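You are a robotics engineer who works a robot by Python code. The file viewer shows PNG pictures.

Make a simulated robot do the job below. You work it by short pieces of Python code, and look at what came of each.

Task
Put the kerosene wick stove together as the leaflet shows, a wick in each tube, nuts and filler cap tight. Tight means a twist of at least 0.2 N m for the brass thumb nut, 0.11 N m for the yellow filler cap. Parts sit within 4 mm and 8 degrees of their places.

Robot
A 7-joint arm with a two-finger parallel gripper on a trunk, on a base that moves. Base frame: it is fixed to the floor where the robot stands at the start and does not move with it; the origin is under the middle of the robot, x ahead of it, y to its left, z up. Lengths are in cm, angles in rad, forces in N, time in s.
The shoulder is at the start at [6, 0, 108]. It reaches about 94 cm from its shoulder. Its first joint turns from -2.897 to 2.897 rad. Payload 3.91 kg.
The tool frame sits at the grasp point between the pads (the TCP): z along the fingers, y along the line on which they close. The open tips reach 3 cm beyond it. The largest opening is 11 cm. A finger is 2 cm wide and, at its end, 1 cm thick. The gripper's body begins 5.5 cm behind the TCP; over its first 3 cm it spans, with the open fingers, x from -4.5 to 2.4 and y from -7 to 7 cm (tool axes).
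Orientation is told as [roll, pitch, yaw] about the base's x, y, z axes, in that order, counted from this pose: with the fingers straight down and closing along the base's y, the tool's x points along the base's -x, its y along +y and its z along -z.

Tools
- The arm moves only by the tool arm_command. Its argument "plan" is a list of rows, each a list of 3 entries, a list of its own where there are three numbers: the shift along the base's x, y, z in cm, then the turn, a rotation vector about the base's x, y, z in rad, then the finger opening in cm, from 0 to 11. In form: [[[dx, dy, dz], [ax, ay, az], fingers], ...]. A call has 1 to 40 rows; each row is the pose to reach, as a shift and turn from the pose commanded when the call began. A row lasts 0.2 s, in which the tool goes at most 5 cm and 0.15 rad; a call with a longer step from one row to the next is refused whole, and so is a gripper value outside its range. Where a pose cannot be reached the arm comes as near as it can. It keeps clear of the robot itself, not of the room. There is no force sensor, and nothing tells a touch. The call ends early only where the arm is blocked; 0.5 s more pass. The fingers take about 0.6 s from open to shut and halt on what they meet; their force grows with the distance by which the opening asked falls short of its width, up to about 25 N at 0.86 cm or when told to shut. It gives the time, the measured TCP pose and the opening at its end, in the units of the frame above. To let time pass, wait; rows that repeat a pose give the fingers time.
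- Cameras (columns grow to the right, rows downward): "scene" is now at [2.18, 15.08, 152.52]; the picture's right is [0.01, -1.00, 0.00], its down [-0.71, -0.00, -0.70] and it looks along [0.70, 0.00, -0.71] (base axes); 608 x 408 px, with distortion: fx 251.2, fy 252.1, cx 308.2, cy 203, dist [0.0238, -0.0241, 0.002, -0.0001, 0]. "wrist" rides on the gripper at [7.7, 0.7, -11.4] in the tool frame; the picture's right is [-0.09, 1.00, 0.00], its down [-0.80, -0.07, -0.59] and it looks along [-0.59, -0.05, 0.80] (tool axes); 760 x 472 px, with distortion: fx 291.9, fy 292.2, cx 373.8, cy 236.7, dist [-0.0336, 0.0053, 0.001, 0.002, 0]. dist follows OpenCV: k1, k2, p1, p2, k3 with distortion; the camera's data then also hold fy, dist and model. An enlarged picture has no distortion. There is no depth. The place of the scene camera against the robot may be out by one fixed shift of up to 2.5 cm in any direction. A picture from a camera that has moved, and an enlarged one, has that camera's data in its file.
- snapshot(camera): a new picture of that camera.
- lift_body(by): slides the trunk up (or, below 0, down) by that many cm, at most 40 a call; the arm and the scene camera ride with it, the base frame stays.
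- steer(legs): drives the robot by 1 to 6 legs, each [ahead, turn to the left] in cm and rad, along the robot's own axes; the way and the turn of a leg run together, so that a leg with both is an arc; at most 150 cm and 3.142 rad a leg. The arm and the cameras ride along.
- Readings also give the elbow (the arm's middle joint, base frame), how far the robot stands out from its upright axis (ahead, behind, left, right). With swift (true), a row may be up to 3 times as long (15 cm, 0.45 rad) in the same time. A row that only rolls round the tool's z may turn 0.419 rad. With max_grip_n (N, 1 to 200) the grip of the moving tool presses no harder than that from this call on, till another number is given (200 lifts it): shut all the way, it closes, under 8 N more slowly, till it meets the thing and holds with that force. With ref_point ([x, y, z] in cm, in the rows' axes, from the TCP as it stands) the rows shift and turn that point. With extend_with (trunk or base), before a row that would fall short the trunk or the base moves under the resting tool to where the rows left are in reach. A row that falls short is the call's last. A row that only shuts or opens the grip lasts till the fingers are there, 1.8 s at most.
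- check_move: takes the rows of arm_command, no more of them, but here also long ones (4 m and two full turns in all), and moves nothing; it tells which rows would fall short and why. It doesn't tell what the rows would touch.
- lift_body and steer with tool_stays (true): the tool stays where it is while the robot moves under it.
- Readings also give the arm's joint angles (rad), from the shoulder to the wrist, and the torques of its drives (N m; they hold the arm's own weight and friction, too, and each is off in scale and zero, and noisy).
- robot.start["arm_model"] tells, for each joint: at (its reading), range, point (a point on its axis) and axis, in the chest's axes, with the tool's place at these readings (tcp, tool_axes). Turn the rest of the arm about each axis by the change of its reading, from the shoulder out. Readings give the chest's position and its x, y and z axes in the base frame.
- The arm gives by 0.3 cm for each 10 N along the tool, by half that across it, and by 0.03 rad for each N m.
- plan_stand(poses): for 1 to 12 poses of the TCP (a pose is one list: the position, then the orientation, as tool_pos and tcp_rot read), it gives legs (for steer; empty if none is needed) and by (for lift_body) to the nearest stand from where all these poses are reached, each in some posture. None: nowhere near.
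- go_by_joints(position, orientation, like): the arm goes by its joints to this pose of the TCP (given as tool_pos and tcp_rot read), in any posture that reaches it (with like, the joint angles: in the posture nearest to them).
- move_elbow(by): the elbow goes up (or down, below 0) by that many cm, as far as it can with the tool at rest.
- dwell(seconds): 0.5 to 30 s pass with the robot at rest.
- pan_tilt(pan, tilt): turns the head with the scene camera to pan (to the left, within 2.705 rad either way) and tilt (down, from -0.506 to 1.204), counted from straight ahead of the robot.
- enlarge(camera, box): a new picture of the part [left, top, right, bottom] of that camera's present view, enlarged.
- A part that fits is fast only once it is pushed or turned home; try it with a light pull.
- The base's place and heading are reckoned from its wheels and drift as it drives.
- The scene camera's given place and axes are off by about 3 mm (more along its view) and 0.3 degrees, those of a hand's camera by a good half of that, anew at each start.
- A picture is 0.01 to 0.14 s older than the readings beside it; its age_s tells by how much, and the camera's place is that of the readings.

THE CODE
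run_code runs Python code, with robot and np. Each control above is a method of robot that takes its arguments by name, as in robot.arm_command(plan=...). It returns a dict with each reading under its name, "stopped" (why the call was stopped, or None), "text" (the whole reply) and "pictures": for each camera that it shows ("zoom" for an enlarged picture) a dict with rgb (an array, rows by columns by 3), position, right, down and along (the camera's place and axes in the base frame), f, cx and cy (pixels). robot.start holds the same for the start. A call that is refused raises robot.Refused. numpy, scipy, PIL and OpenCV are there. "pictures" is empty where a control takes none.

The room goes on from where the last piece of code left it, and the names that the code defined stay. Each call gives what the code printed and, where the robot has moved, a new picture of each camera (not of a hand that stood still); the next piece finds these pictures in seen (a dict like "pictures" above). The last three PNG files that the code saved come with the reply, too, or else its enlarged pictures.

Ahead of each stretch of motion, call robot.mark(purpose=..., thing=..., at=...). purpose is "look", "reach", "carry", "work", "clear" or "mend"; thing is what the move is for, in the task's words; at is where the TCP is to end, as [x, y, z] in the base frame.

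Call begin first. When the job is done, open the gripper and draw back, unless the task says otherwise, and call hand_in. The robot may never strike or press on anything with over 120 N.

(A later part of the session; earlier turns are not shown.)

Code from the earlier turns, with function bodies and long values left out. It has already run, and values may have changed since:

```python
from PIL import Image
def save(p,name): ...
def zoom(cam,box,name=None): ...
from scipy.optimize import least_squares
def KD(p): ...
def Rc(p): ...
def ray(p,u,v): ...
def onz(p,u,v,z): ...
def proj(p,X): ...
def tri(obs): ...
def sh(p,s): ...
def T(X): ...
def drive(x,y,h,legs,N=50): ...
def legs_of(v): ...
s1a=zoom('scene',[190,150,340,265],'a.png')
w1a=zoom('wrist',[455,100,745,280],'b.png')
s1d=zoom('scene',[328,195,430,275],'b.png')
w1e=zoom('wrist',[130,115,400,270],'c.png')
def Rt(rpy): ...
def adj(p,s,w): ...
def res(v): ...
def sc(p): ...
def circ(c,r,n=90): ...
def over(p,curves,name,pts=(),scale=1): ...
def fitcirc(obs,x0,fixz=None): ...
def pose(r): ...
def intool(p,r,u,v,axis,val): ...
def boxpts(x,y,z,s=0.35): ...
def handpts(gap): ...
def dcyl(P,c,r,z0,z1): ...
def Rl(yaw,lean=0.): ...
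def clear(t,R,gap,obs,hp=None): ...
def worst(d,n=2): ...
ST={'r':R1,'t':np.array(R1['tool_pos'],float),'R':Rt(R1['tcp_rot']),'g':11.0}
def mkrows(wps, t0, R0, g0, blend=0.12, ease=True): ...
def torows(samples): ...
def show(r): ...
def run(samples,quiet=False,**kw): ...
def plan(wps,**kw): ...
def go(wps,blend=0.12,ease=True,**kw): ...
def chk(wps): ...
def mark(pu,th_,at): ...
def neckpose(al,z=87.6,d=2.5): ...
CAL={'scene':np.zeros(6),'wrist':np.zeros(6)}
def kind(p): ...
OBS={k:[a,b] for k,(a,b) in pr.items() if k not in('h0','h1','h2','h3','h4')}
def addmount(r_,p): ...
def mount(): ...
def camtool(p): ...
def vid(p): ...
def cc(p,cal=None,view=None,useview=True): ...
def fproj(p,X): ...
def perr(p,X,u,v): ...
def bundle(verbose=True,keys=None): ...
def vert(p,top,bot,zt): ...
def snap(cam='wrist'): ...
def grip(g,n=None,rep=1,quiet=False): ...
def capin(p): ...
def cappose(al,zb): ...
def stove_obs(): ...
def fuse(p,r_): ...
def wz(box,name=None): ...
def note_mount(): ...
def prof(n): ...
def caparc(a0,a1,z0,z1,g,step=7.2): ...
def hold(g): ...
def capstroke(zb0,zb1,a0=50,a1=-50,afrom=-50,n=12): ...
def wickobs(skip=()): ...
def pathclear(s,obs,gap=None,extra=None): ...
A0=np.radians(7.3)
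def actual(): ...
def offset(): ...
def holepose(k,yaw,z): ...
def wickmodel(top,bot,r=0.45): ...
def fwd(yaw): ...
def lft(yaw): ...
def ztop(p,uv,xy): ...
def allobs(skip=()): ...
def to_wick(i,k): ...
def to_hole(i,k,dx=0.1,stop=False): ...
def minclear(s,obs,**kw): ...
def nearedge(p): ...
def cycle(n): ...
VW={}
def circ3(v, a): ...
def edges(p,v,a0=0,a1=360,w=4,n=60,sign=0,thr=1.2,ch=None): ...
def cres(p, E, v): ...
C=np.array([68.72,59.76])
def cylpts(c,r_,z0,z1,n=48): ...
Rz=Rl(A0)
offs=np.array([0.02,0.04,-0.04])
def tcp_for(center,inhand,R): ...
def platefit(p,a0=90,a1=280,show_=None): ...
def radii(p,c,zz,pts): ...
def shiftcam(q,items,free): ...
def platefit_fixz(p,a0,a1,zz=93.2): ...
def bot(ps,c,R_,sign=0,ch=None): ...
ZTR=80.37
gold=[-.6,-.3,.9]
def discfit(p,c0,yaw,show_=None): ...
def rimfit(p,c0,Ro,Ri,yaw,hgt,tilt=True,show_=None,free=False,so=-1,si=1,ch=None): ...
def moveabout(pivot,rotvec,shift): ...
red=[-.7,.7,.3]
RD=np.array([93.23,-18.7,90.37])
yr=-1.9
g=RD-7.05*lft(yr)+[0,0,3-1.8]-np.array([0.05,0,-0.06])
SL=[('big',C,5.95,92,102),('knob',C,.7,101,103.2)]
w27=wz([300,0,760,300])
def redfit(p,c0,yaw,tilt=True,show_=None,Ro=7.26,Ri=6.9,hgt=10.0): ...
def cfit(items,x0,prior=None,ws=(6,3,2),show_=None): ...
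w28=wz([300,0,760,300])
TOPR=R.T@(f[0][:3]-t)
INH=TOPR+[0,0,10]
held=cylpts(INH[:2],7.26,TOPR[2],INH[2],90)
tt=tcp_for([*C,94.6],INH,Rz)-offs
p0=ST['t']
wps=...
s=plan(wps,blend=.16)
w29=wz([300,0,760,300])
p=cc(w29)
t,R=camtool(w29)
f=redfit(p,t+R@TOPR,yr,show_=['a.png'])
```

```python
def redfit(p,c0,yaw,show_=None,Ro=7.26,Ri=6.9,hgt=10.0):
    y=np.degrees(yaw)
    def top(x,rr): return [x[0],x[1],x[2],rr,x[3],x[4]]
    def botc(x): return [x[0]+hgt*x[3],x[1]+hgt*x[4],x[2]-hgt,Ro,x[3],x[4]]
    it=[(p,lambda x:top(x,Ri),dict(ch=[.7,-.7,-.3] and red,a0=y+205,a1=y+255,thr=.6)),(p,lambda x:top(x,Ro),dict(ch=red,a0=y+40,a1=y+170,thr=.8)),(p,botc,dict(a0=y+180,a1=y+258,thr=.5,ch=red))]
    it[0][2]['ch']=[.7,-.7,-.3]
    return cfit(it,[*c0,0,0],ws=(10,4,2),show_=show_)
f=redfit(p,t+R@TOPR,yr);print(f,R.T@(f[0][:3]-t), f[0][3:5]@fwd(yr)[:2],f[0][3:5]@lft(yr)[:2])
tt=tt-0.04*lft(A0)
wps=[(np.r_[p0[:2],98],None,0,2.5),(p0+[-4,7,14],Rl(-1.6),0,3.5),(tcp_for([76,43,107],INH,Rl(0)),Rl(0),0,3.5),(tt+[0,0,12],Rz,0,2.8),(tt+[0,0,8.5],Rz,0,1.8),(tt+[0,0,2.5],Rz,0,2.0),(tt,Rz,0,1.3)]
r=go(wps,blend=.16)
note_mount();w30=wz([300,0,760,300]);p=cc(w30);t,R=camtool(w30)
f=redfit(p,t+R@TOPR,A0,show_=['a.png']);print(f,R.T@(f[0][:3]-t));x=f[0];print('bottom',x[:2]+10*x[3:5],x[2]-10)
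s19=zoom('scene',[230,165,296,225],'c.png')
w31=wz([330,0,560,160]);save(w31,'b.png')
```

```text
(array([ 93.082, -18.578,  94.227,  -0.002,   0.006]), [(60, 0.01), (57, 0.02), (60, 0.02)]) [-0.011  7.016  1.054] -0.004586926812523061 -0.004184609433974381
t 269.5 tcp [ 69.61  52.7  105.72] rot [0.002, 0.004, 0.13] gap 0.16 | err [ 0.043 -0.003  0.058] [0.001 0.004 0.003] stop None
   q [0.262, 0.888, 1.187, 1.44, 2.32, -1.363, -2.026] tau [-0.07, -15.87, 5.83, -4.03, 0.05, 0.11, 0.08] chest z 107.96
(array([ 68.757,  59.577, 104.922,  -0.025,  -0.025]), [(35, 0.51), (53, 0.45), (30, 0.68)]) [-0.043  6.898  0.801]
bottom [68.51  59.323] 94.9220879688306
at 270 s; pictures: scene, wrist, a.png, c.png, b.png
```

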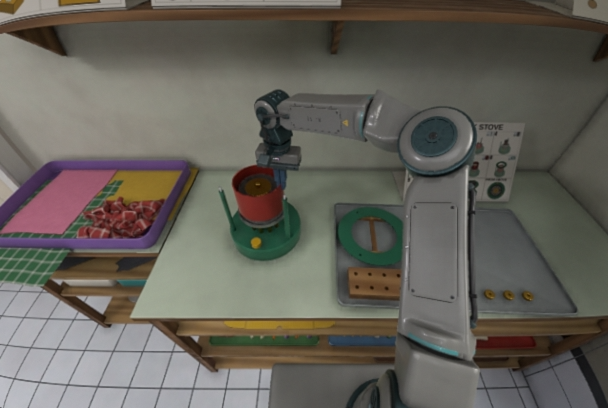

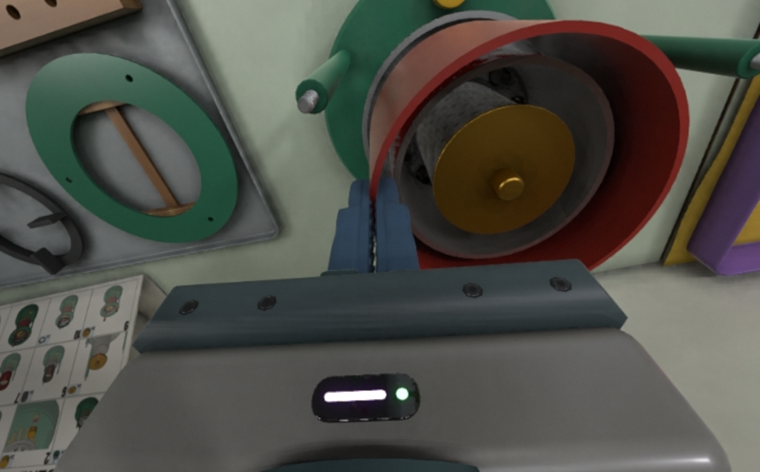

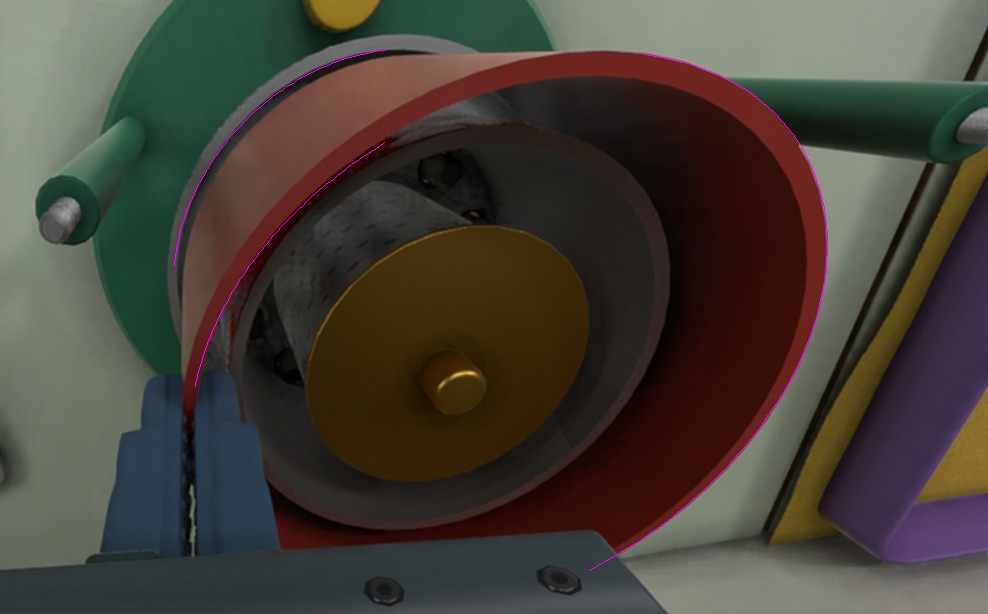

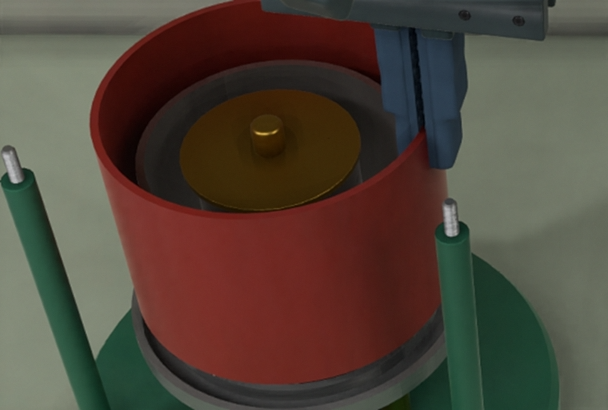

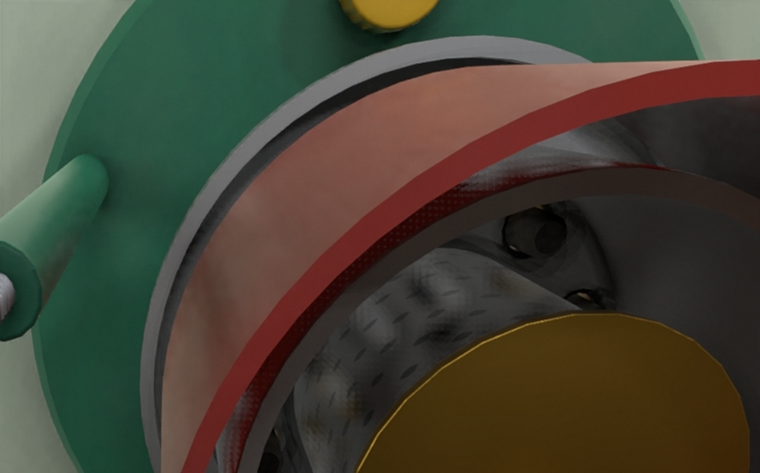

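```python
p=cc(w30);q=cc(w31);y=np.degrees(A0);Ro,Ri,hgt=7.26,6.9,10.
def redfit2(p,q,c0):
    top=lambda x,rr:[x[0],x[1],x[2],rr,x[3],x[4]]
    botc=lambda x:[x[0]+hgt*x[3],x[1]+hgt*x[4],x[2]-hgt,Ro,x[3],x[4]]
    it=[(p,lambda x:top(x,Ri),dict(sign=1,a0=y+120,a1=y+190,thr=.6)),(p,lambda x:top(x,Ro),dict(ch=red,a0=y+40,a1=y+170,thr=.8)),(q,botc,dict(a0=y+185,a1=y+255,thr=.8,ch=[-1,0,0]))]
    return cfit(it,[*c0,-.006,-.004],ws=(4,3,2),show_=[None,'a.png'])
f=redfit2(p,q,t+R@[-0.011,7.016,1.054]);print(f,R.T@(f[0][:3]-t));x=f[0];RB=np.r_[x[:2]+10*x[3:5],x[2]-10];print('bottom',RB)
def lipfit(q,show_=None): return cfit([(q,lambda x:[x[0],x[1],93.17,7.46],dict(sign=1,a0=175,a1=265,thr=.8)),(q,lambda x:[x[0],x[1],93.17,7.85],dict(ch=[-1,.5,-.5],a0=175,a1=215,thr=.8))],C,ws=(6,3,2),show_=show_)
print('lip',lipfit(q,['b.png']))
print('big',cfit([(p,lambda x:[x[0],x[1],101.98,5.56],dict(sign=0,a0=60,a1=260,thr=.4))],[68.64,59.83],ws=(5,3,2)))
```

```text
(array([ 68.707,  59.734, 104.654,  -0.006,  -0.005]), [(60, 0.24), (57, 0.24), (60, 0.01)]) [-0.014  7.06   1.069]
bottom [68.647 59.686 94.654]
lip (array([68.673, 59.654]), [(60, 0.18), (45, 0.29)])
big (array([68.646, 59.722]), [(59, 0.22)])
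at 270 s; pictures: a.png, b.png
```

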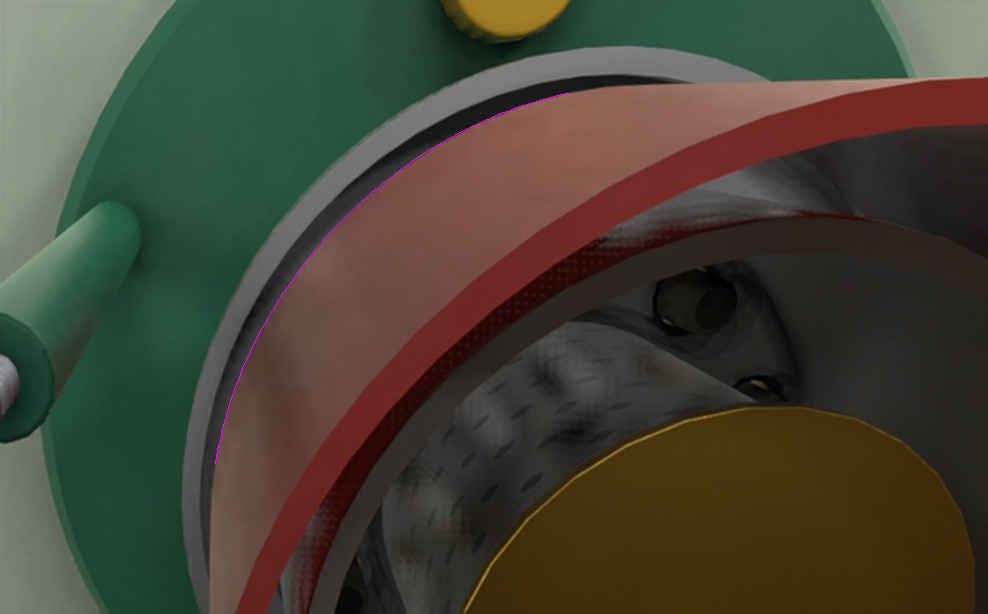

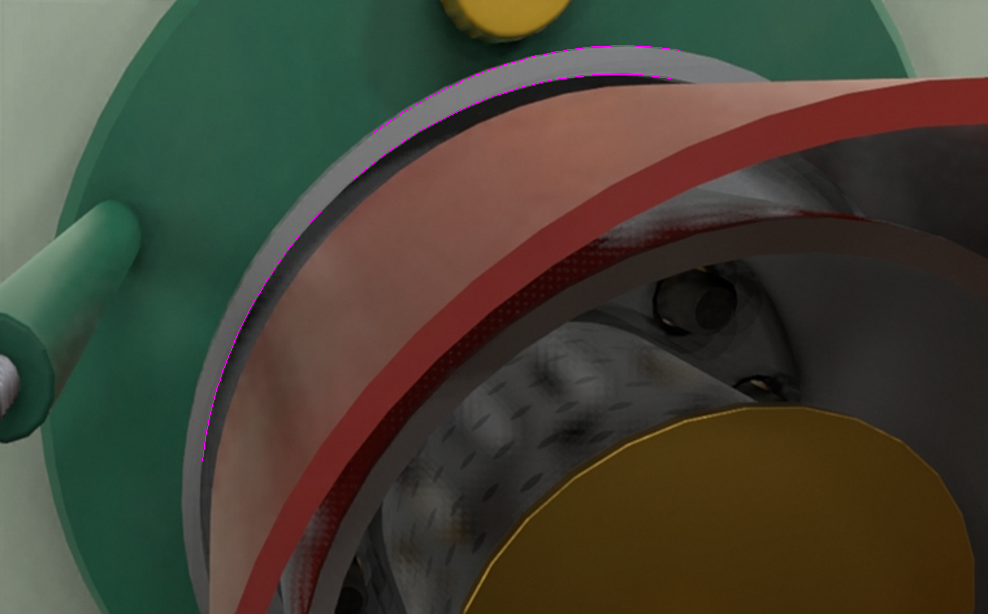

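```python
ta,Ra=moveabout(RB,[0.005,-0.005,0],[0.03,-0.09,0])
mark('work','red casing',ta-[0,0,2.2])
for dz in (1.15,1.75,2.2):
    r=go([(ta-[0,0,dz],Ra,0,0.55)],ease=False)
    if pose(r)[0][2]-ST['t'][2]>0.25: print('held back');break
note_mount();w30=wz([300,0,760,300]);p=cc(w30);t,R=camtool(w30);w31=wz([330,0,560,160]);q=cc(w31)
f=redfit2(p,q,t+R@[-0.014,7.06,1.069]);print(f,R.T@(f[0][:3]-t));x=f[0];print('bottom',np.r_[x[:2]+10*x[3:5],x[2]-10]);print('lip',lipfit(q))
print('big',cfit([(p,lambda x:[x[0],x[1],101.98,5.56],dict(sign=0,a0=60,a1=260,thr=.4))],[68.64,59.75],ws=(5,3,2)))
save(w30,'b.png');s19=zoom('scene',[230,172,296,228],'c.png')
```

```text
t 270.6 tcp [ 69.54  52.67 104.47] rot [0.004, -0.004, 0.129] gap 0.16 | err [-0.002  0.112 -0.012] [-0.001  0.002  0.002] stop None
   q [0.269, 0.895, 1.18, 1.47, 2.304, -1.332, -2.012] tau [0.49, -15.78, 5.97, -4.1, 0.13, 0.17, 0.0] chest z 107.96
t 271.4 tcp [ 69.61  52.64 103.7 ] rot [0.004, -0.004, 0.129] gap 0.16 | err [ 0.068  0.082 -0.182] [-0.001  0.002  0.002] stop None
   q [0.269, 0.902, 1.175, 1.478, 2.297, -1.319, -2.009] tau [-0.06, -16.19, 5.93, -3.97, 0.07, 0.13, 0.02] chest z 107.96
t 271.9 tcp [ 69.54  52.52 103.47] rot [0.005, -0.004, 0.129] gap 0.16 | err [-0.002 -0.038  0.038] [0.    0.002 0.002] stop None
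   q [0.272, 0.904, 1.175, 1.484, 2.293, -1.312, -2.007] tau [-0.48, -14.59, 4.94, -3.26, 0.06, -0.02, 0.08] chest z 107.97
(array([ 68.643,  59.561, 102.439,  -0.   ,   0.001]), [(60, 0.24), (58, 0.24), (15, 0.25)]) [-0.015  7.068  1.086]
bottom [68.639 59.574 92.439]
lip (array([68.663, 59.714]), [(60, 0.21), (38, 0.21)])
big (array([68.629, 59.719]), [(56, 0.51)])
at 272 s; pictures: scene, wrist, a.png, b.png, c.png
```

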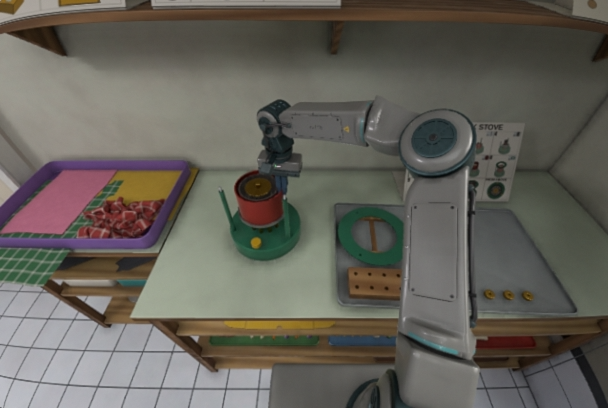

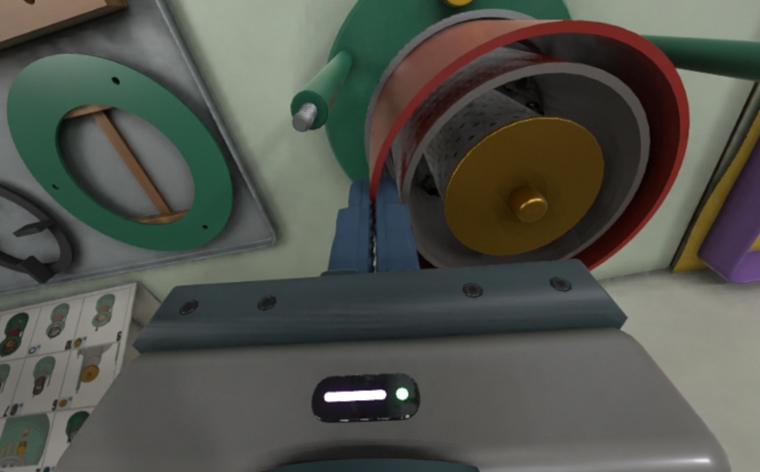

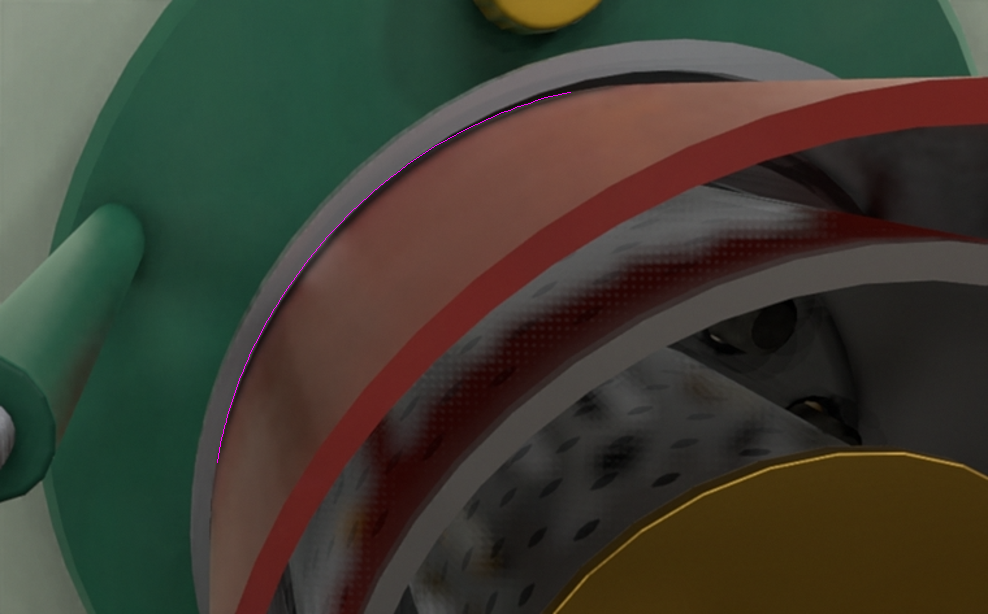

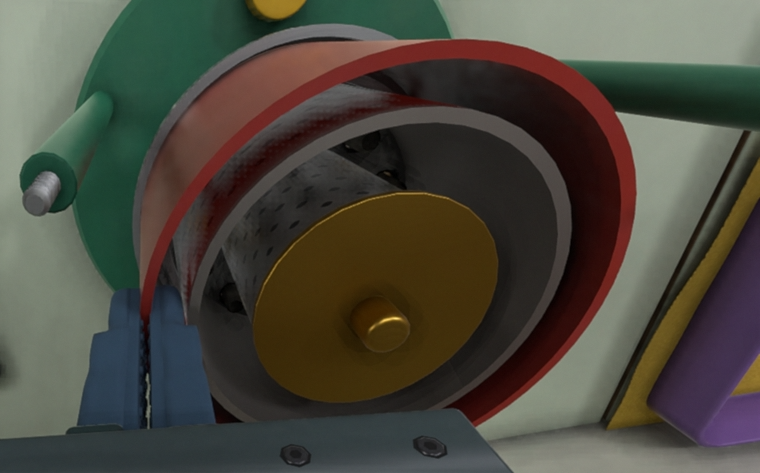

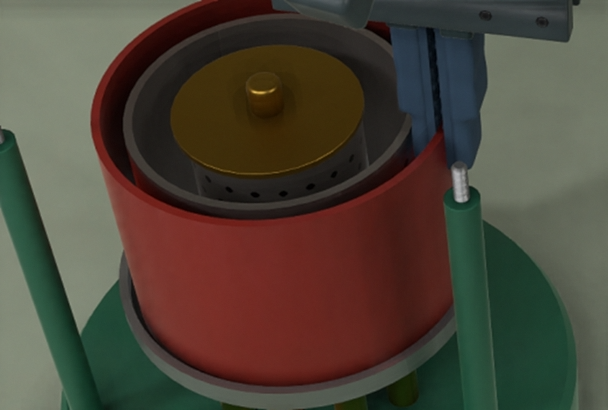

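```python
sr=zoom('scene',[330,200,420,272]);wr=wz([0,30,260,270])
grn=[1.,-.8,.3];ngrn=[-1.,.8,-.3]
def aim(p,c): return np.degrees(np.arctan2(*(np.array(p['position'])[:2]-np.array(c)[:2])[::-1]))
c0=[77.3,23.2];it=[]
for p in [cc(w1e),cc(s1d),cc(VW['h8ring']),cc(wr)]:
    a=aim(p,c0)
    it+=[(p,lambda x:[x[0],x[1],x[2],x[3]],dict(ch=grn,a0=a+100,a1=a+260)),(p,lambda x:[x[0],x[1],x[2],x[4]],dict(ch=ngrn,a0=a-80,a1=a+80)),
         (p,lambda x:[x[0],x[1],x[5],x[3]],dict(ch=grn,a0=a-60,a1=a+60)),(p,lambda x:[x[0],x[1],x[5],x[4]],dict(ch=ngrn,a0=a+120,a1=a+240))]
RG=cfit(it,[*c0,82.3,12,7.3,81.9],ws=(25,10,4,2),show_=['a.png','b.png',None,'c.png']);print(RG)
```

```text
(array([77.368, 23.2  , 82.274, 12.359,  7.787, 81.876]), [(46, 0.24), (58, 0.26), (60, 0.25), (57, 0.02), (60, 0.48), (60, 0.24), (56, 0.12), (60, 0.24), (27, 0.76), (30, 1.06), (25, 0.29), (32, 0.74), (60, 0.72), (55, 0.47), (47, 0.72), (43, 0.73)])
at 272 s; pictures: a.png, b.png, c.png
```

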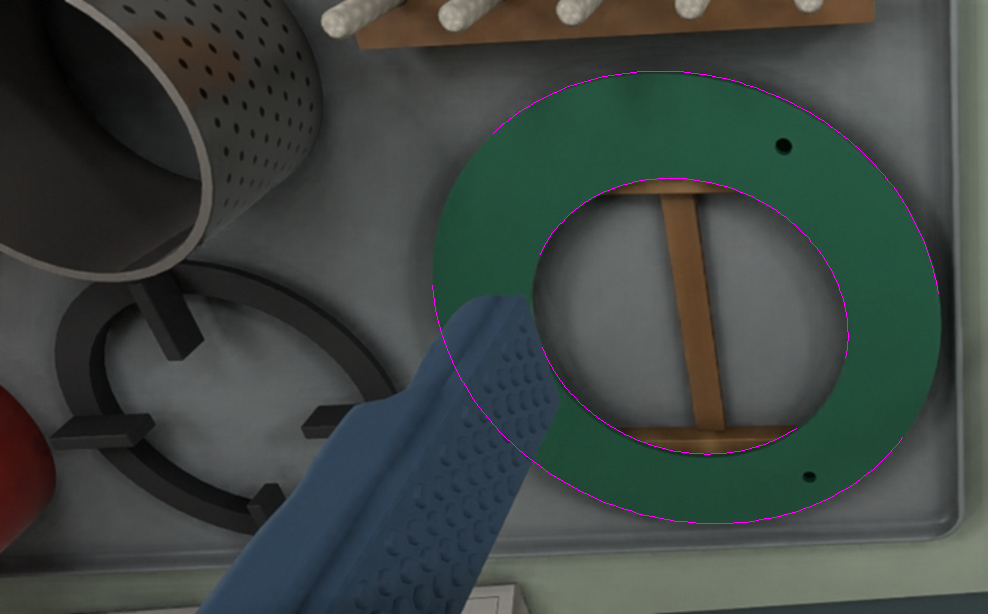

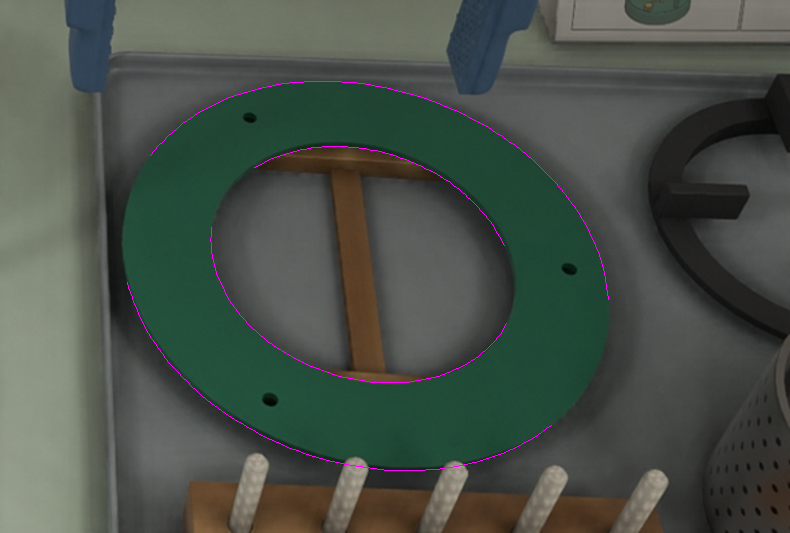

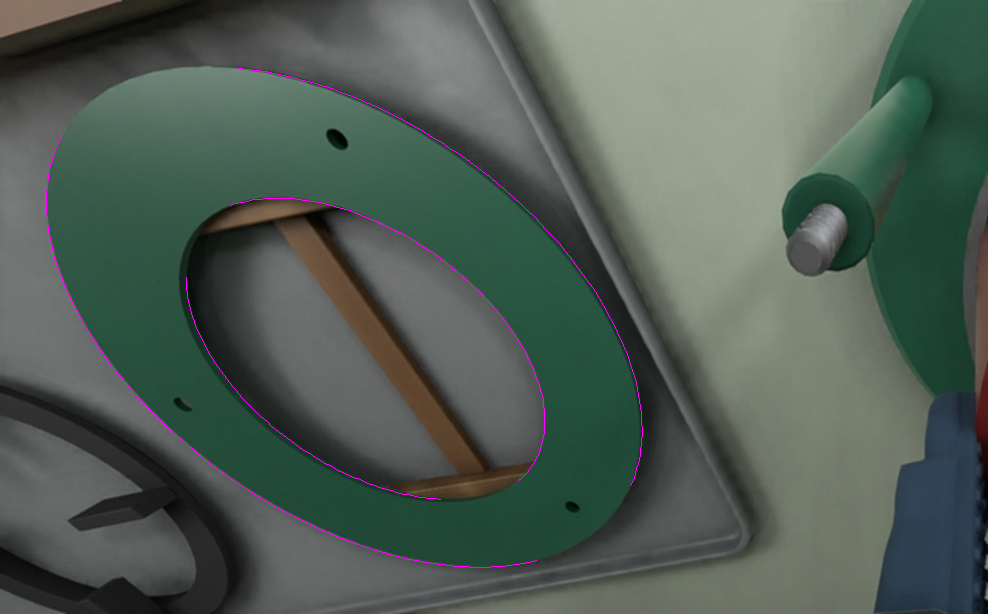

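```python
wpr=wz([280,85,345,140])
ims=[VW['h3post'],VW['postsA'][0],VW['postsA'][1],wpr]
Image.fromarray(np.vstack([np.hstack([ims[0]['rgb'],ims[1]['rgb']]),np.hstack([ims[2]['rgb'],ims[3]['rgb']])]).astype(np.uint8)).save('a.png')
for p,pts in [(cc(w1e),[(602.5,112.5),(622.5,367)]),(cc(s1d),[(208,307),(192,90.5),(438,207)]),(cc(wr),[(337/1.3,139/1.3),(572/1.3,507/1.3),(183/1.3,404/1.3)])]:
    for uv in pts:
        X=onz(p,*uv,82.27);d=X[:2]-RG[0][:2];print(X,np.linalg.norm(d),np.degrees(np.arctan2(d[1],d[0]))%120)
p=cc(w1e);print('hole dia',13.5/p['f']*((np.array([67.3,26.4,82.27])-p['position'])@p['along']))
```

```text
[67.293 26.446 82.27 ] 10.584910137447917 42.143357317298296
[85.206 30.318 82.27 ] 10.588029457368552 42.243022881628626
[67.294 26.402 82.27 ] 10.570819778708023 42.36599798890239
[85.208 30.312 82.27 ] 10.585150547767483 42.21101207992135
[79.564 12.811 82.27 ] 10.618689775286565 41.93464149313496
[67.257 26.487 82.27 ] 10.631911361972508 41.98757299617145
[85.155 30.327 82.27 ] 10.55628760593343 42.469052611088216
[79.493 12.95  82.27 ] 10.467370601263573 41.7110911626052
hole dia 0.7770586950236619
at 272 s; pictures: a.png
```

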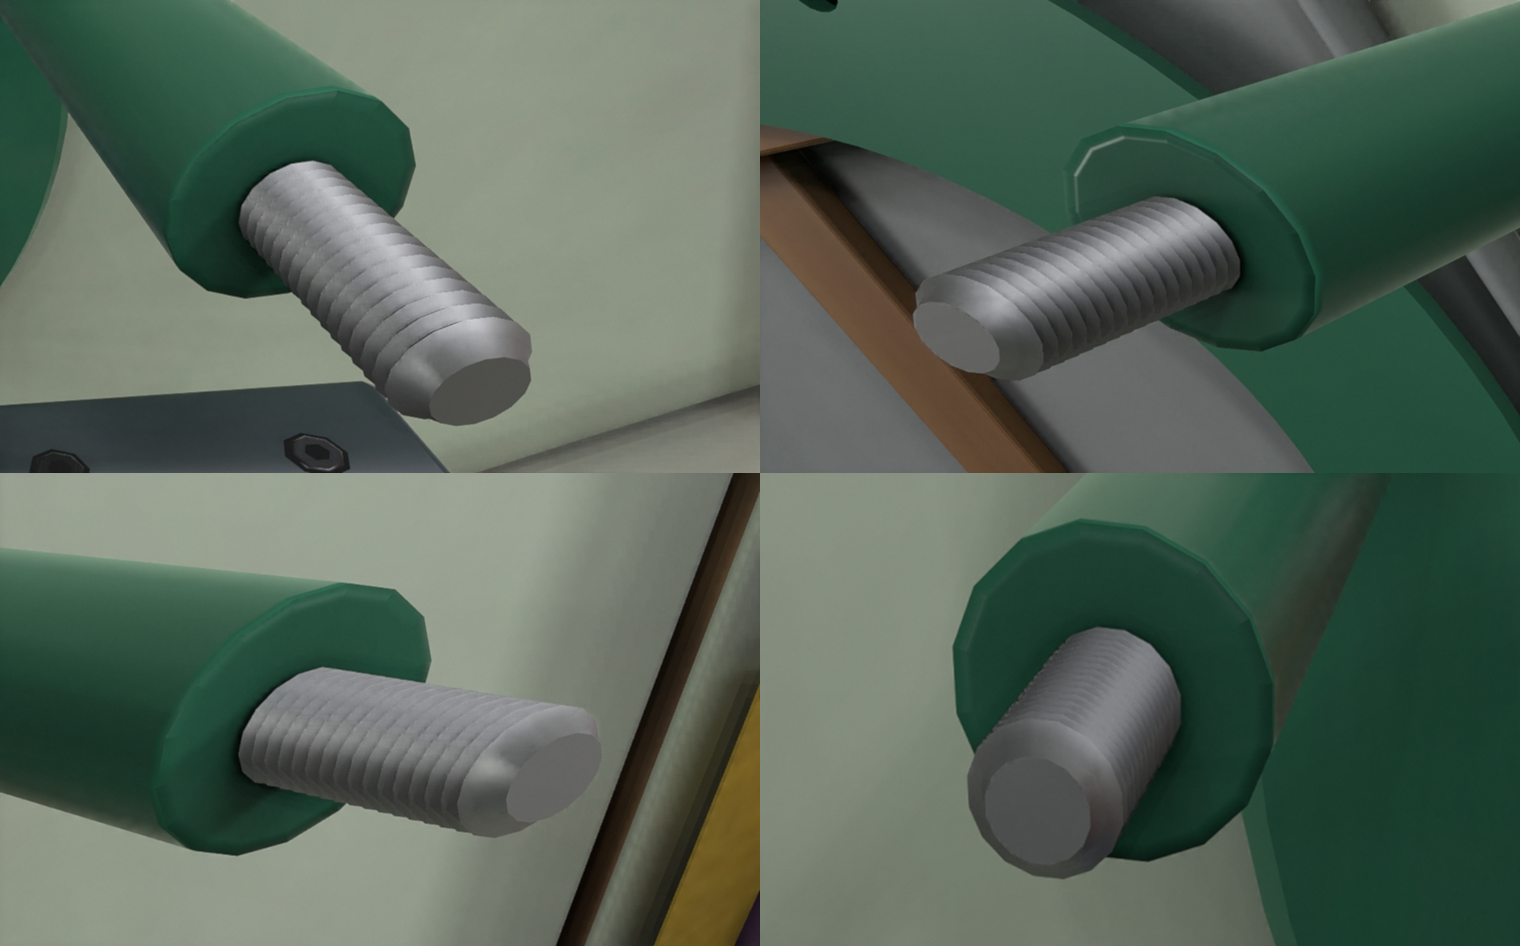

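```python
OBS['postL']=[(s1a,142,133.5),(w1a,706,402),(VW['h4post'],541,379),(VW['h3post'],480,391),(VW['postsA'][1],554,305)]
OBS['postR']=[(s1a,373,160.5),(VW['h7post'],208,416),(VW['h6post'],153,389),(VW['postsA'][0],196,337),(wpr,277,338)]
OBS['shL']=[(VW['h4post'],294,185),(VW['h3post'],291,193),(VW['postsA'][1],292,246)]
OBS['shR']=[(VW['h7post'],428,196),(VW['h6post'],422,172),(VW['postsA'][0],433,238),(wpr,353,217)]
OBS['n0']+=[(VW['nutsD'],167,126)];OBS['n1']+=[(VW['nutsD'],392,277)];OBS['n2']+=[(VW['nutsD'],577,400)]
OBS['rh0']+=[(wr,337/1.3,139/1.3)];OBS['rh1']+=[(wr,572/1.3,507/1.3)]
CAL0={k:v.copy() for k,v in CAL.items()}
PT=bundle(False)
for k in ('postL','postR','shL','shR','n0','n1','n2','rh0','rh1','h1','neck'): print(k,PT[k],np.round([np.linalg.norm(perr(cc(p),PT[k],u,v)) for p,u,v in OBS[k]],1))
L_,R_=PT['postL'],PT['postR'];d=np.linalg.norm(L_-R_);m=(L_+R_)/2;u=(L_-R_)/d;nrm=np.array([u[1],-u[0],0])
print('R',d/np.sqrt(3),'centre',m+nrm*d/np.sqrt(12),'angle',np.degrees(np.arctan2(nrm[1],nrm[0])),'F',m+nrm*d*np.sqrt(.75),onz(cc(s1a),312,25.5,m[2]))
p=cc(wpr);print('stud dia',150/p['f']*((R_-[0,0,.2]-p['position'])@p['along']),'tip',104/p['f']*((R_-p['position'])@p['along']))
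```

```text
scene [ 0.697 -1.276  1.347] [-5.998  0.067 -0.824] 
wrist [-0.227 -0.162  0.204] [-4.543  2.183  2.657] sd [0.032 0.053 0.076] [2.298 1.442 1.117] tip [0.937 2.982 0.06 ] rms 0.404362448373199
postL [ 62.299  68.186 105.064] [0.4 0.3 0.1 0.1 0. ]
postR [ 64.629  49.919 105.065] [0.3 0.1 0.7 0.7 1. ]
shL [ 62.279  68.224 103.297] [0.2 0.3 0.1]
shR [ 64.616  49.889 103.315] [0.2 1.3 1.  1.6]
n0 [ 65.604 -11.292  82.002] [0.7 0.3 0.2 0.4 0.2]
n1 [ 66.944 -16.611  82.016] [0.1 0.4 0.3 0.3 0.3]
n2 [ 68.295 -21.921  82.032] [0.6 0.1 0.1 0.1]
rh0 [67.346 26.407 82.248] [0.3 0.1 0.2 0. ]
rh1 [85.246 30.277 82.361] [0.4 0.3 0.2]
h1 [64.179 59.219 92.436] [0.1 0. ]
neck [59.11  58.466 87.284] [0.6 0.3 0.1]
R 10.632136792315263 centre [ 68.737  59.725 105.064] angle 7.267479473577613 F [ 79.284  61.07  105.064] [ 79.262  61.172 105.064]
stud dia 0.5824423562551975 tip 0.39698764703829
at 272 s; pictures: none, as the robot has not moved
```

```python
C=np.array([68.73,59.73]);A0=np.radians(7.27);POST=[C+10.61*np.array([np.cos(a),np.sin(a)]) for a in A0+np.radians([120,240,0])];print(POST)
def stove_obs(): return [('plate',C,7.85,91.9,93.2),('tank',C,12,80,86.0)]+[('post%d'%i,p,0.73,86,103.3) for i,p in enumerate(POST)]+[('stud%d'%i,p,0.3,103,105.07) for i,p in enumerate(POST)]
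SL=[('casing',C+[0,-.14],7.28,92,102.5),('knob',C,.7,101,103.2)]
def allobs(): return stove_obs()+SL
RGC=np.array([77.42,23.17,82.27]);phi=np.radians(282.2);yg=phi+np.pi/2-2*np.pi;Rg=Rl(yg);print(yg)
g=RGC-10.05*lft(yg)+[0,0,-0.4+2.5]-np.array([0.06,0.02,-0.1])
p0=ST['t']+[0,0,0.1]
wps=[(p0+[0,0,2.8],None,0.62,1.6),([74,43,109],Rl(0.17),3),(g+[0,2,10],Rg,6.2),(g+[0,0,4],Rg,6.2,2.8),(g,Rg,6.2,1.6)]
s=mkrows(wps,p0,ST['R'],0.62,blend=.14);print(len(s),minclear(s[3:],allobs()));chk([(w[0],ST['R'] if w[1] is None else w[1]) for w in wps])
mark('clear','red casing',p0+[0,0,2.8]);run([(p0,ST['R'],0.62)])
mark('reach','green top ring',g)
r=run(s)
W17=note_mount();w32=wz([290,90,760,330]);p=cc(w32)
RH_=[RGC+10.6*np.array([np.cos(a),np.sin(a),0]) for a in phi+np.radians([0,120,240])]
over(p,[circ(RGC,12.36),circ(RGC,7.79),circ(RH_[0],.38)],'a.png',scale=1.3);s20=zoom('scene',[222,150,306,232],'b.png')
```

```text
[array([62.305, 68.173]), array([64.63 , 49.944]), array([79.255, 61.073])]
0.21293016874330828
21 [('fing-casing', 1.49), ('fing-casing', 4.16), ('fing-casing', 7.26)]
every row is in reach
t 272.5 tcp [ 69.54  52.56 103.44] rot [0.004, -0.004, 0.129] gap 0.53 | err [-0.002  0.002 -0.092] [-0.001  0.002  0.002] stop None
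   q [0.271, 0.904, 1.173, 1.484, 2.293, -1.314, -2.007] tau [0.4, -15.17, 5.63, -3.71, -0.06, 0.08, 0.09] chest z 107.95
t 277.2 tcp [79.45 13.29 84.41] rot [-0.002, 0.001, 0.211] gap 6.25 | err [-0.034 -0.037 -0.06 ] [-0.002  0.001 -0.002] stop None
   q [1.009, 1.145, 1.023, 1.698, 1.991, -1.021, -2.616] tau [0.3, -16.15, 6.1, -2.53, -0.09, 0.01, 0.05] chest z 107.99
at 277 s; pictures: scene, wrist, a.png, b.png
```

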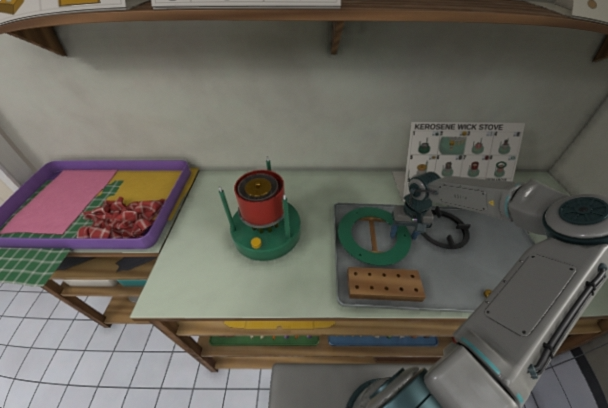

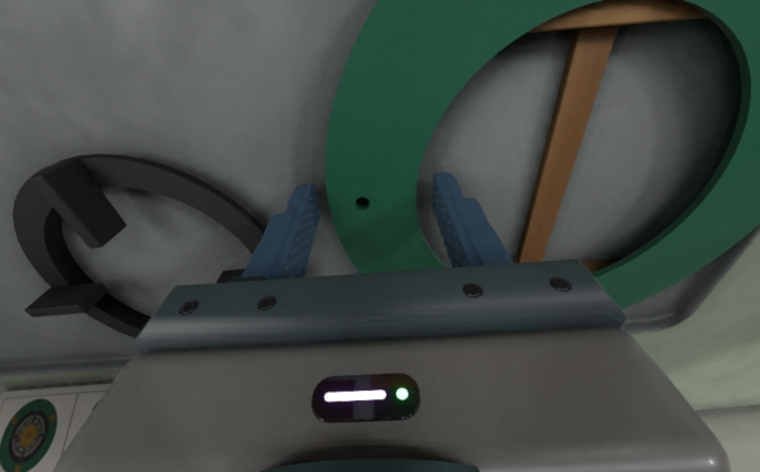

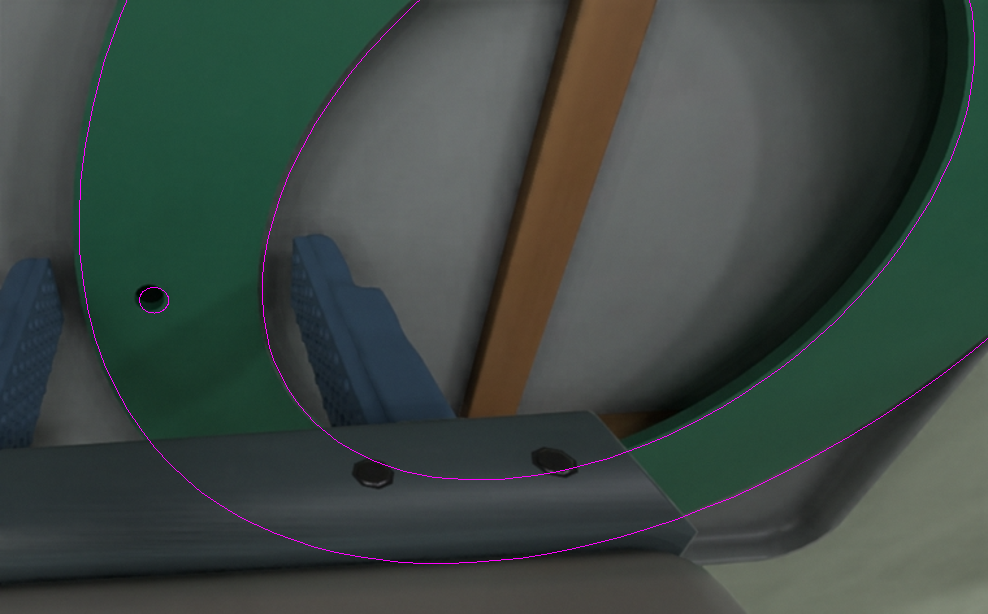

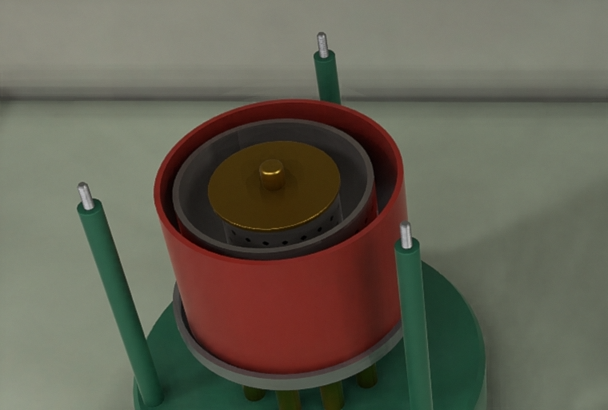

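```python
VW['trivB']=wz([0,130,300,350])
def ringfit(p,c0,yaw,show_=None,s0=(0,0)):
    y=np.degrees(yaw);top=lambda x,rr:[x[0],x[1],x[2],rr,x[3],x[4]]
    it=[(p,lambda x:top(x,12.36),dict(ch=grn,a0=y-125,a1=y-70,thr=.8)),(p,lambda x:top(x,12.36),dict(ch=grn,a0=y+15,a1=y+70,thr=.8)),(p,lambda x:top(x,7.79),dict(ch=ngrn,a0=y-175,a1=y-105,thr=.8)),
        (p,lambda x:[x[0],x[1],x[2]-.4,7.79,x[3],x[4]],dict(ch=ngrn,a0=y+15,a1=y+130,thr=.5))]
    return cfit(it,[*c0,*s0],ws=(8,4,2),show_=show_)
def holefit(p,c0,r0=.39,sl=(0,0),show_=None):
    return cfit([(p,lambda x:[x[0],x[1],c0[2],x[2],*sl],dict(sign=1,thr=.3,a0=90,a1=270))],[c0[0],c0[1],r0],prior=lambda x:[(x[2]-r0)/.01],ws=(10,5,3),show_=show_)
def ringmeas(c0,yaw,show=True):
    P=note_mount();t,R=camtool(P);pz=wz([300,0,760,320]);p=cc(pz)
    f=ringfit(p,t+R@c0,yaw,show_=['a.png'] if show else None);x=f[0]
    hz=wz([330,175,400,225]);q=cc(hz);save(hz,'b.png')
    print(f,'centre in hand',R.T@(x[:3]-t),'slope fwd/left',x[3:5]@fwd(yaw)[:2],x[3:5]@lft(yaw)[:2])
    return x,q,t,R
r=grip(0,200)
x,q,t,R=ringmeas(np.array([0,10.05,2.1]),yg);RIN=R.T@(x[:3]-t)
mark('carry','green top ring',np.r_[POST[1],105.8])
r=go([(ST['t']+[0,0,4],None,0,1.5)])
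x,q,t,R=ringmeas(RIN,yg)
```

```text
t 278.1 tcp [79.46 13.27 84.39] rot [-0.002, 0.001, 0.211] gap 4.37 | err [-0.024 -0.057 -0.08 ] [-0.002  0.001 -0.002] stop None
   q [1.009, 1.145, 1.023, 1.696, 1.991, -1.021, -2.618] tau [0.67, -16.24, 6.04, -2.38, -0.09, 0.12, -0.01] chest z 107.99
(array([77.455, 23.02 , 82.232, -0.   ,  0.002]), [(50, 0.32), (30, 0.05), (51, 0.25), (23, 0.77)]) centre in hand [-0.065  9.96   2.135] slope fwd/left 0.00029034672325550375 0.001495545813716577
t 279.6 tcp [79.49 13.44 88.52] rot [-0.004, 0.003, 0.211] gap 4.37 | err [0.006 0.113 0.05 ] [-0.005  0.002 -0.002] stop None
   q [1.031, 1.086, 1.077, 1.698, 2.051, -1.079, -2.648] tau [0.01, -16.2, 6.69, -2.81, 0.18, 0.14, 0.1] chest z 107.99
(array([77.45 , 23.172, 86.388, -0.001, -0.002]), [(50, 0.19), (40, 0.02), (48, 0.2), (53, 0.03)]) centre in hand [-0.013  9.98   2.104] slope fwd/left -0.0018211810677344097 -0.001966007154905841
at 280 s; pictures: scene, wrist, a.png, b.png
```

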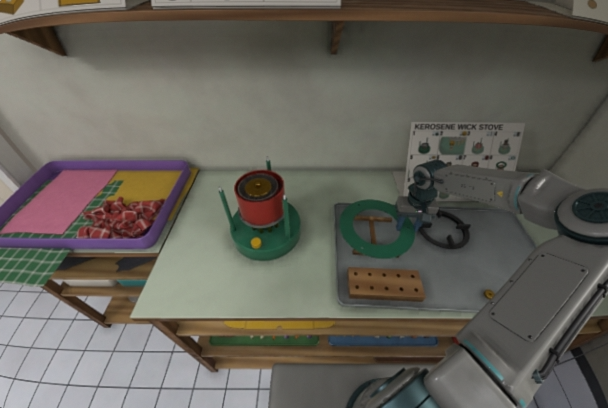

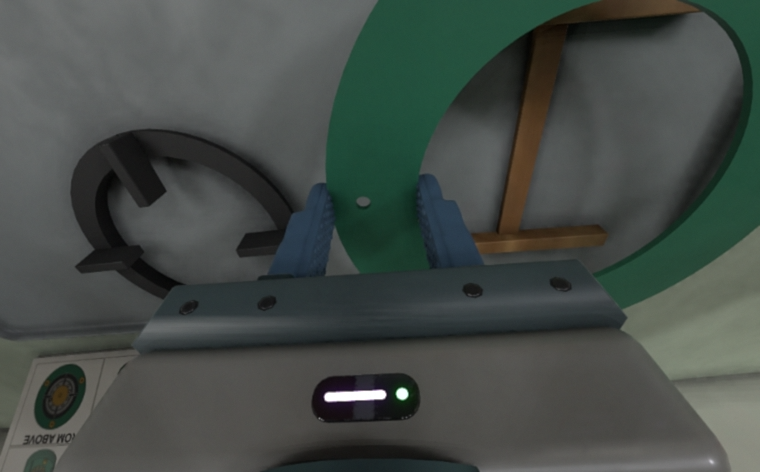

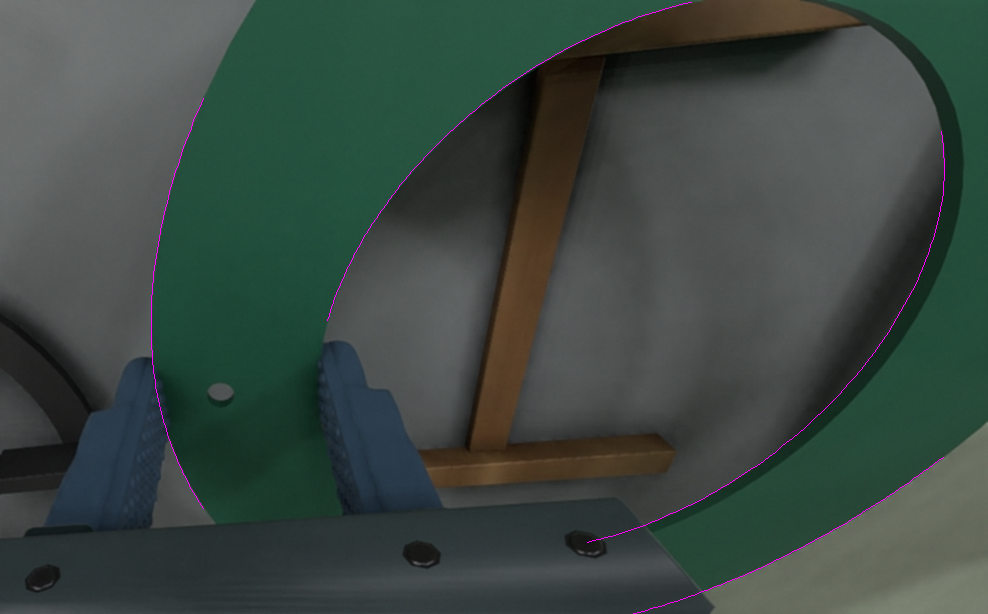

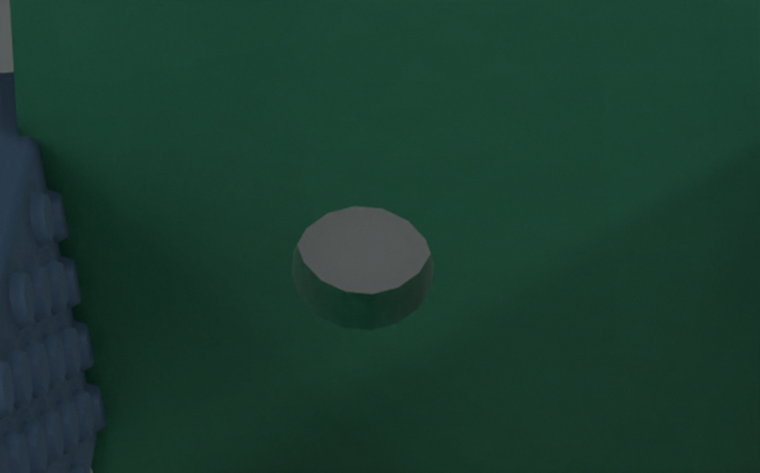

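```python
Xh=onz(q,363,267.5,x[2]+0.02);print('hole',Xh,'dia',142/q['f']*((Xh-q['position'])@q['along']),'r',np.linalg.norm(Xh[:2]-x[:2]))
HIN=R.T@(Xh-t);RIN=R.T@(x[:3]-t);print(HIN,RIN)
d=Xh[:2]-x[:2];ang=np.arctan2(d[1],d[0]);yaw_now=np.arctan2(-R[1,0],-R[0,0]);print(np.degrees(ang)%360,yaw_now)
yaw_s=yaw_now+((A0+np.radians(240))-ang-2*np.pi);yaw_s=(yaw_s+np.pi)%(2*np.pi)-np.pi;print(yaw_s)
Rr_=Rl(yaw_s);mid=(HIN+2*RIN)/3
def ringtcp(zt): return tcp_for([*(POST[1]+2*C)/3,zt],mid,Rr_)
held=np.vstack([cylpts(RIN[:2],rr,RIN[2],RIN[2]+.4,90) for rr in (7.79,9,10.2,11.3,12.36)])
tt=ringtcp(105.07+0.4+0.45)-offs;p0=ST['t']
wps=[(np.r_[p0[:2],97],None,0,3.0),(p0+[-4,9,21],Rl(0.05),0,3.5),(tt+[2,-6,3.0],Rl(yaw_s+.05),0,3.5),(tt+[0,0,1.8],Rr_,0,2.2),(tt,Rr_,0,1.0)]
s=plan(wps,blend=.16);print(len(s),minclear(s,allobs(),gap=4.4,extra=held));chk([(w[0],ST['R'] if w[1] is None else w[1]) for w in wps])
print([ (round(float(p[2]),1),c) for (p,_,_),c in zip(s,pathclear(s,allobs(),gap=4.4,extra=held))][6:])
```

```text
hole [79.649 12.842 86.408] dia 0.7914400688548997 r 10.561019457327392
[ 0.003 -0.581  2.121] [-0.013  9.98   2.104]
282.0197906742669 0.21132104098784724
-0.3951772206569317
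23 [('held-stud1', 0.53), ('held-stud1', 0.6), ('held-stud1', 0.93)]
every row is in reach
[(103.1, ('far', 99)), (105.8, ('far', 99)), (108.0, ('held-post1', 8.23)), (109.4, ('held-stud1', 6.06)), (109.8, ('held-stud1', 3.66)), (110.1, ('held-stud1', 2.51)), (110.3, ('held-stud1', 2.73)), (110.5, ('held-stud1', 2.96)), (110.7, ('held-stud1', 3.31)), (110.9, ('held-stud2', 3.3)), (110.7, ('held-stud2', 3.17)), (110.4, ('fing-stud1', 2.41)), (109.9, ('held-stud0', 2.33)), (109.2, ('held-stud1', 1.63)), (108.5, ('held-stud1', 0.93)), (108.1, ('held-stud1', 0.6)), (108.1, ('held-stud1', 0.53))]
at 280 s; pictures: scene, wrist
```

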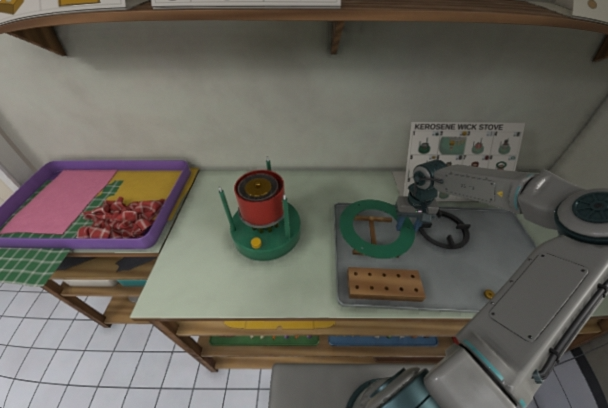

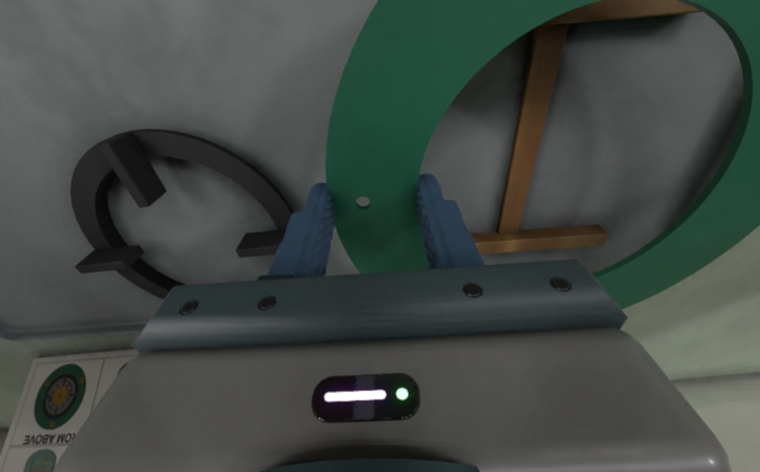

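```python
tt=ringtcp(105.07+0.4+0.33)-offs
wps=[(np.r_[p0[:2],97],None,0,3.0),(p0+[-4,9,21],Rl(0.05),0,3.5),(tt+[2,-6,3.0],Rl(yaw_s+.05),0,3.5),(tt+[0,0,1.8],Rr_,0,2.2),(tt,Rr_,0,0.9)]
r=go(wps,blend=.16)
x,q,t,R=ringmeas(RIN,yaw_s,show=False);Xh=t+R@HIN;print('hole',Xh,'stud',POST[1])
p=cc(wz([300,0,760,320]))
over(q,[circ(Xh,.39),circ([*POST[1],105.06],.2),circ([*POST[1],104.85],.3)],'b.png')
print('disc',cfit([(p,lambda x:[x[0],x[1],101.75,3.89],dict(ch=gold,a0=-60,a1=150))],C,ws=(8,4,2),show_=['a.png']))
s21=zoom('scene',[208,145,304,215],'c.png')
```

```text
t 284.5 tcp [ 64.96  50.5  107.95] rot [-0.001, 0.006, -0.392] gap 4.37 | err [0.111 0.031 0.   ] [0.001 0.006 0.003] stop None
   q [0.328, 0.703, 1.154, 1.618, 2.478, -1.269, -1.517] tau [0.08, -13.9, 5.29, -5.19, 0.05, 0.27, 0.01] chest z 108.01
(array([ 68.77 ,  59.727, 105.815,  -0.005,   0.001]), [(52, 0.22), (40, 0.04), (48, 0.32), (53, 0.03)]) centre in hand [-0.008  9.987  2.101] slope fwd/left -0.0050143656933161855 -0.0005175609199176919
hole [ 64.719  49.966 105.805] stud [64.63  49.944]
disc (array([68.707, 60.025]), [(60, 0.02)])
at 284 s; pictures: scene, wrist, b.png, a.png, c.png
```

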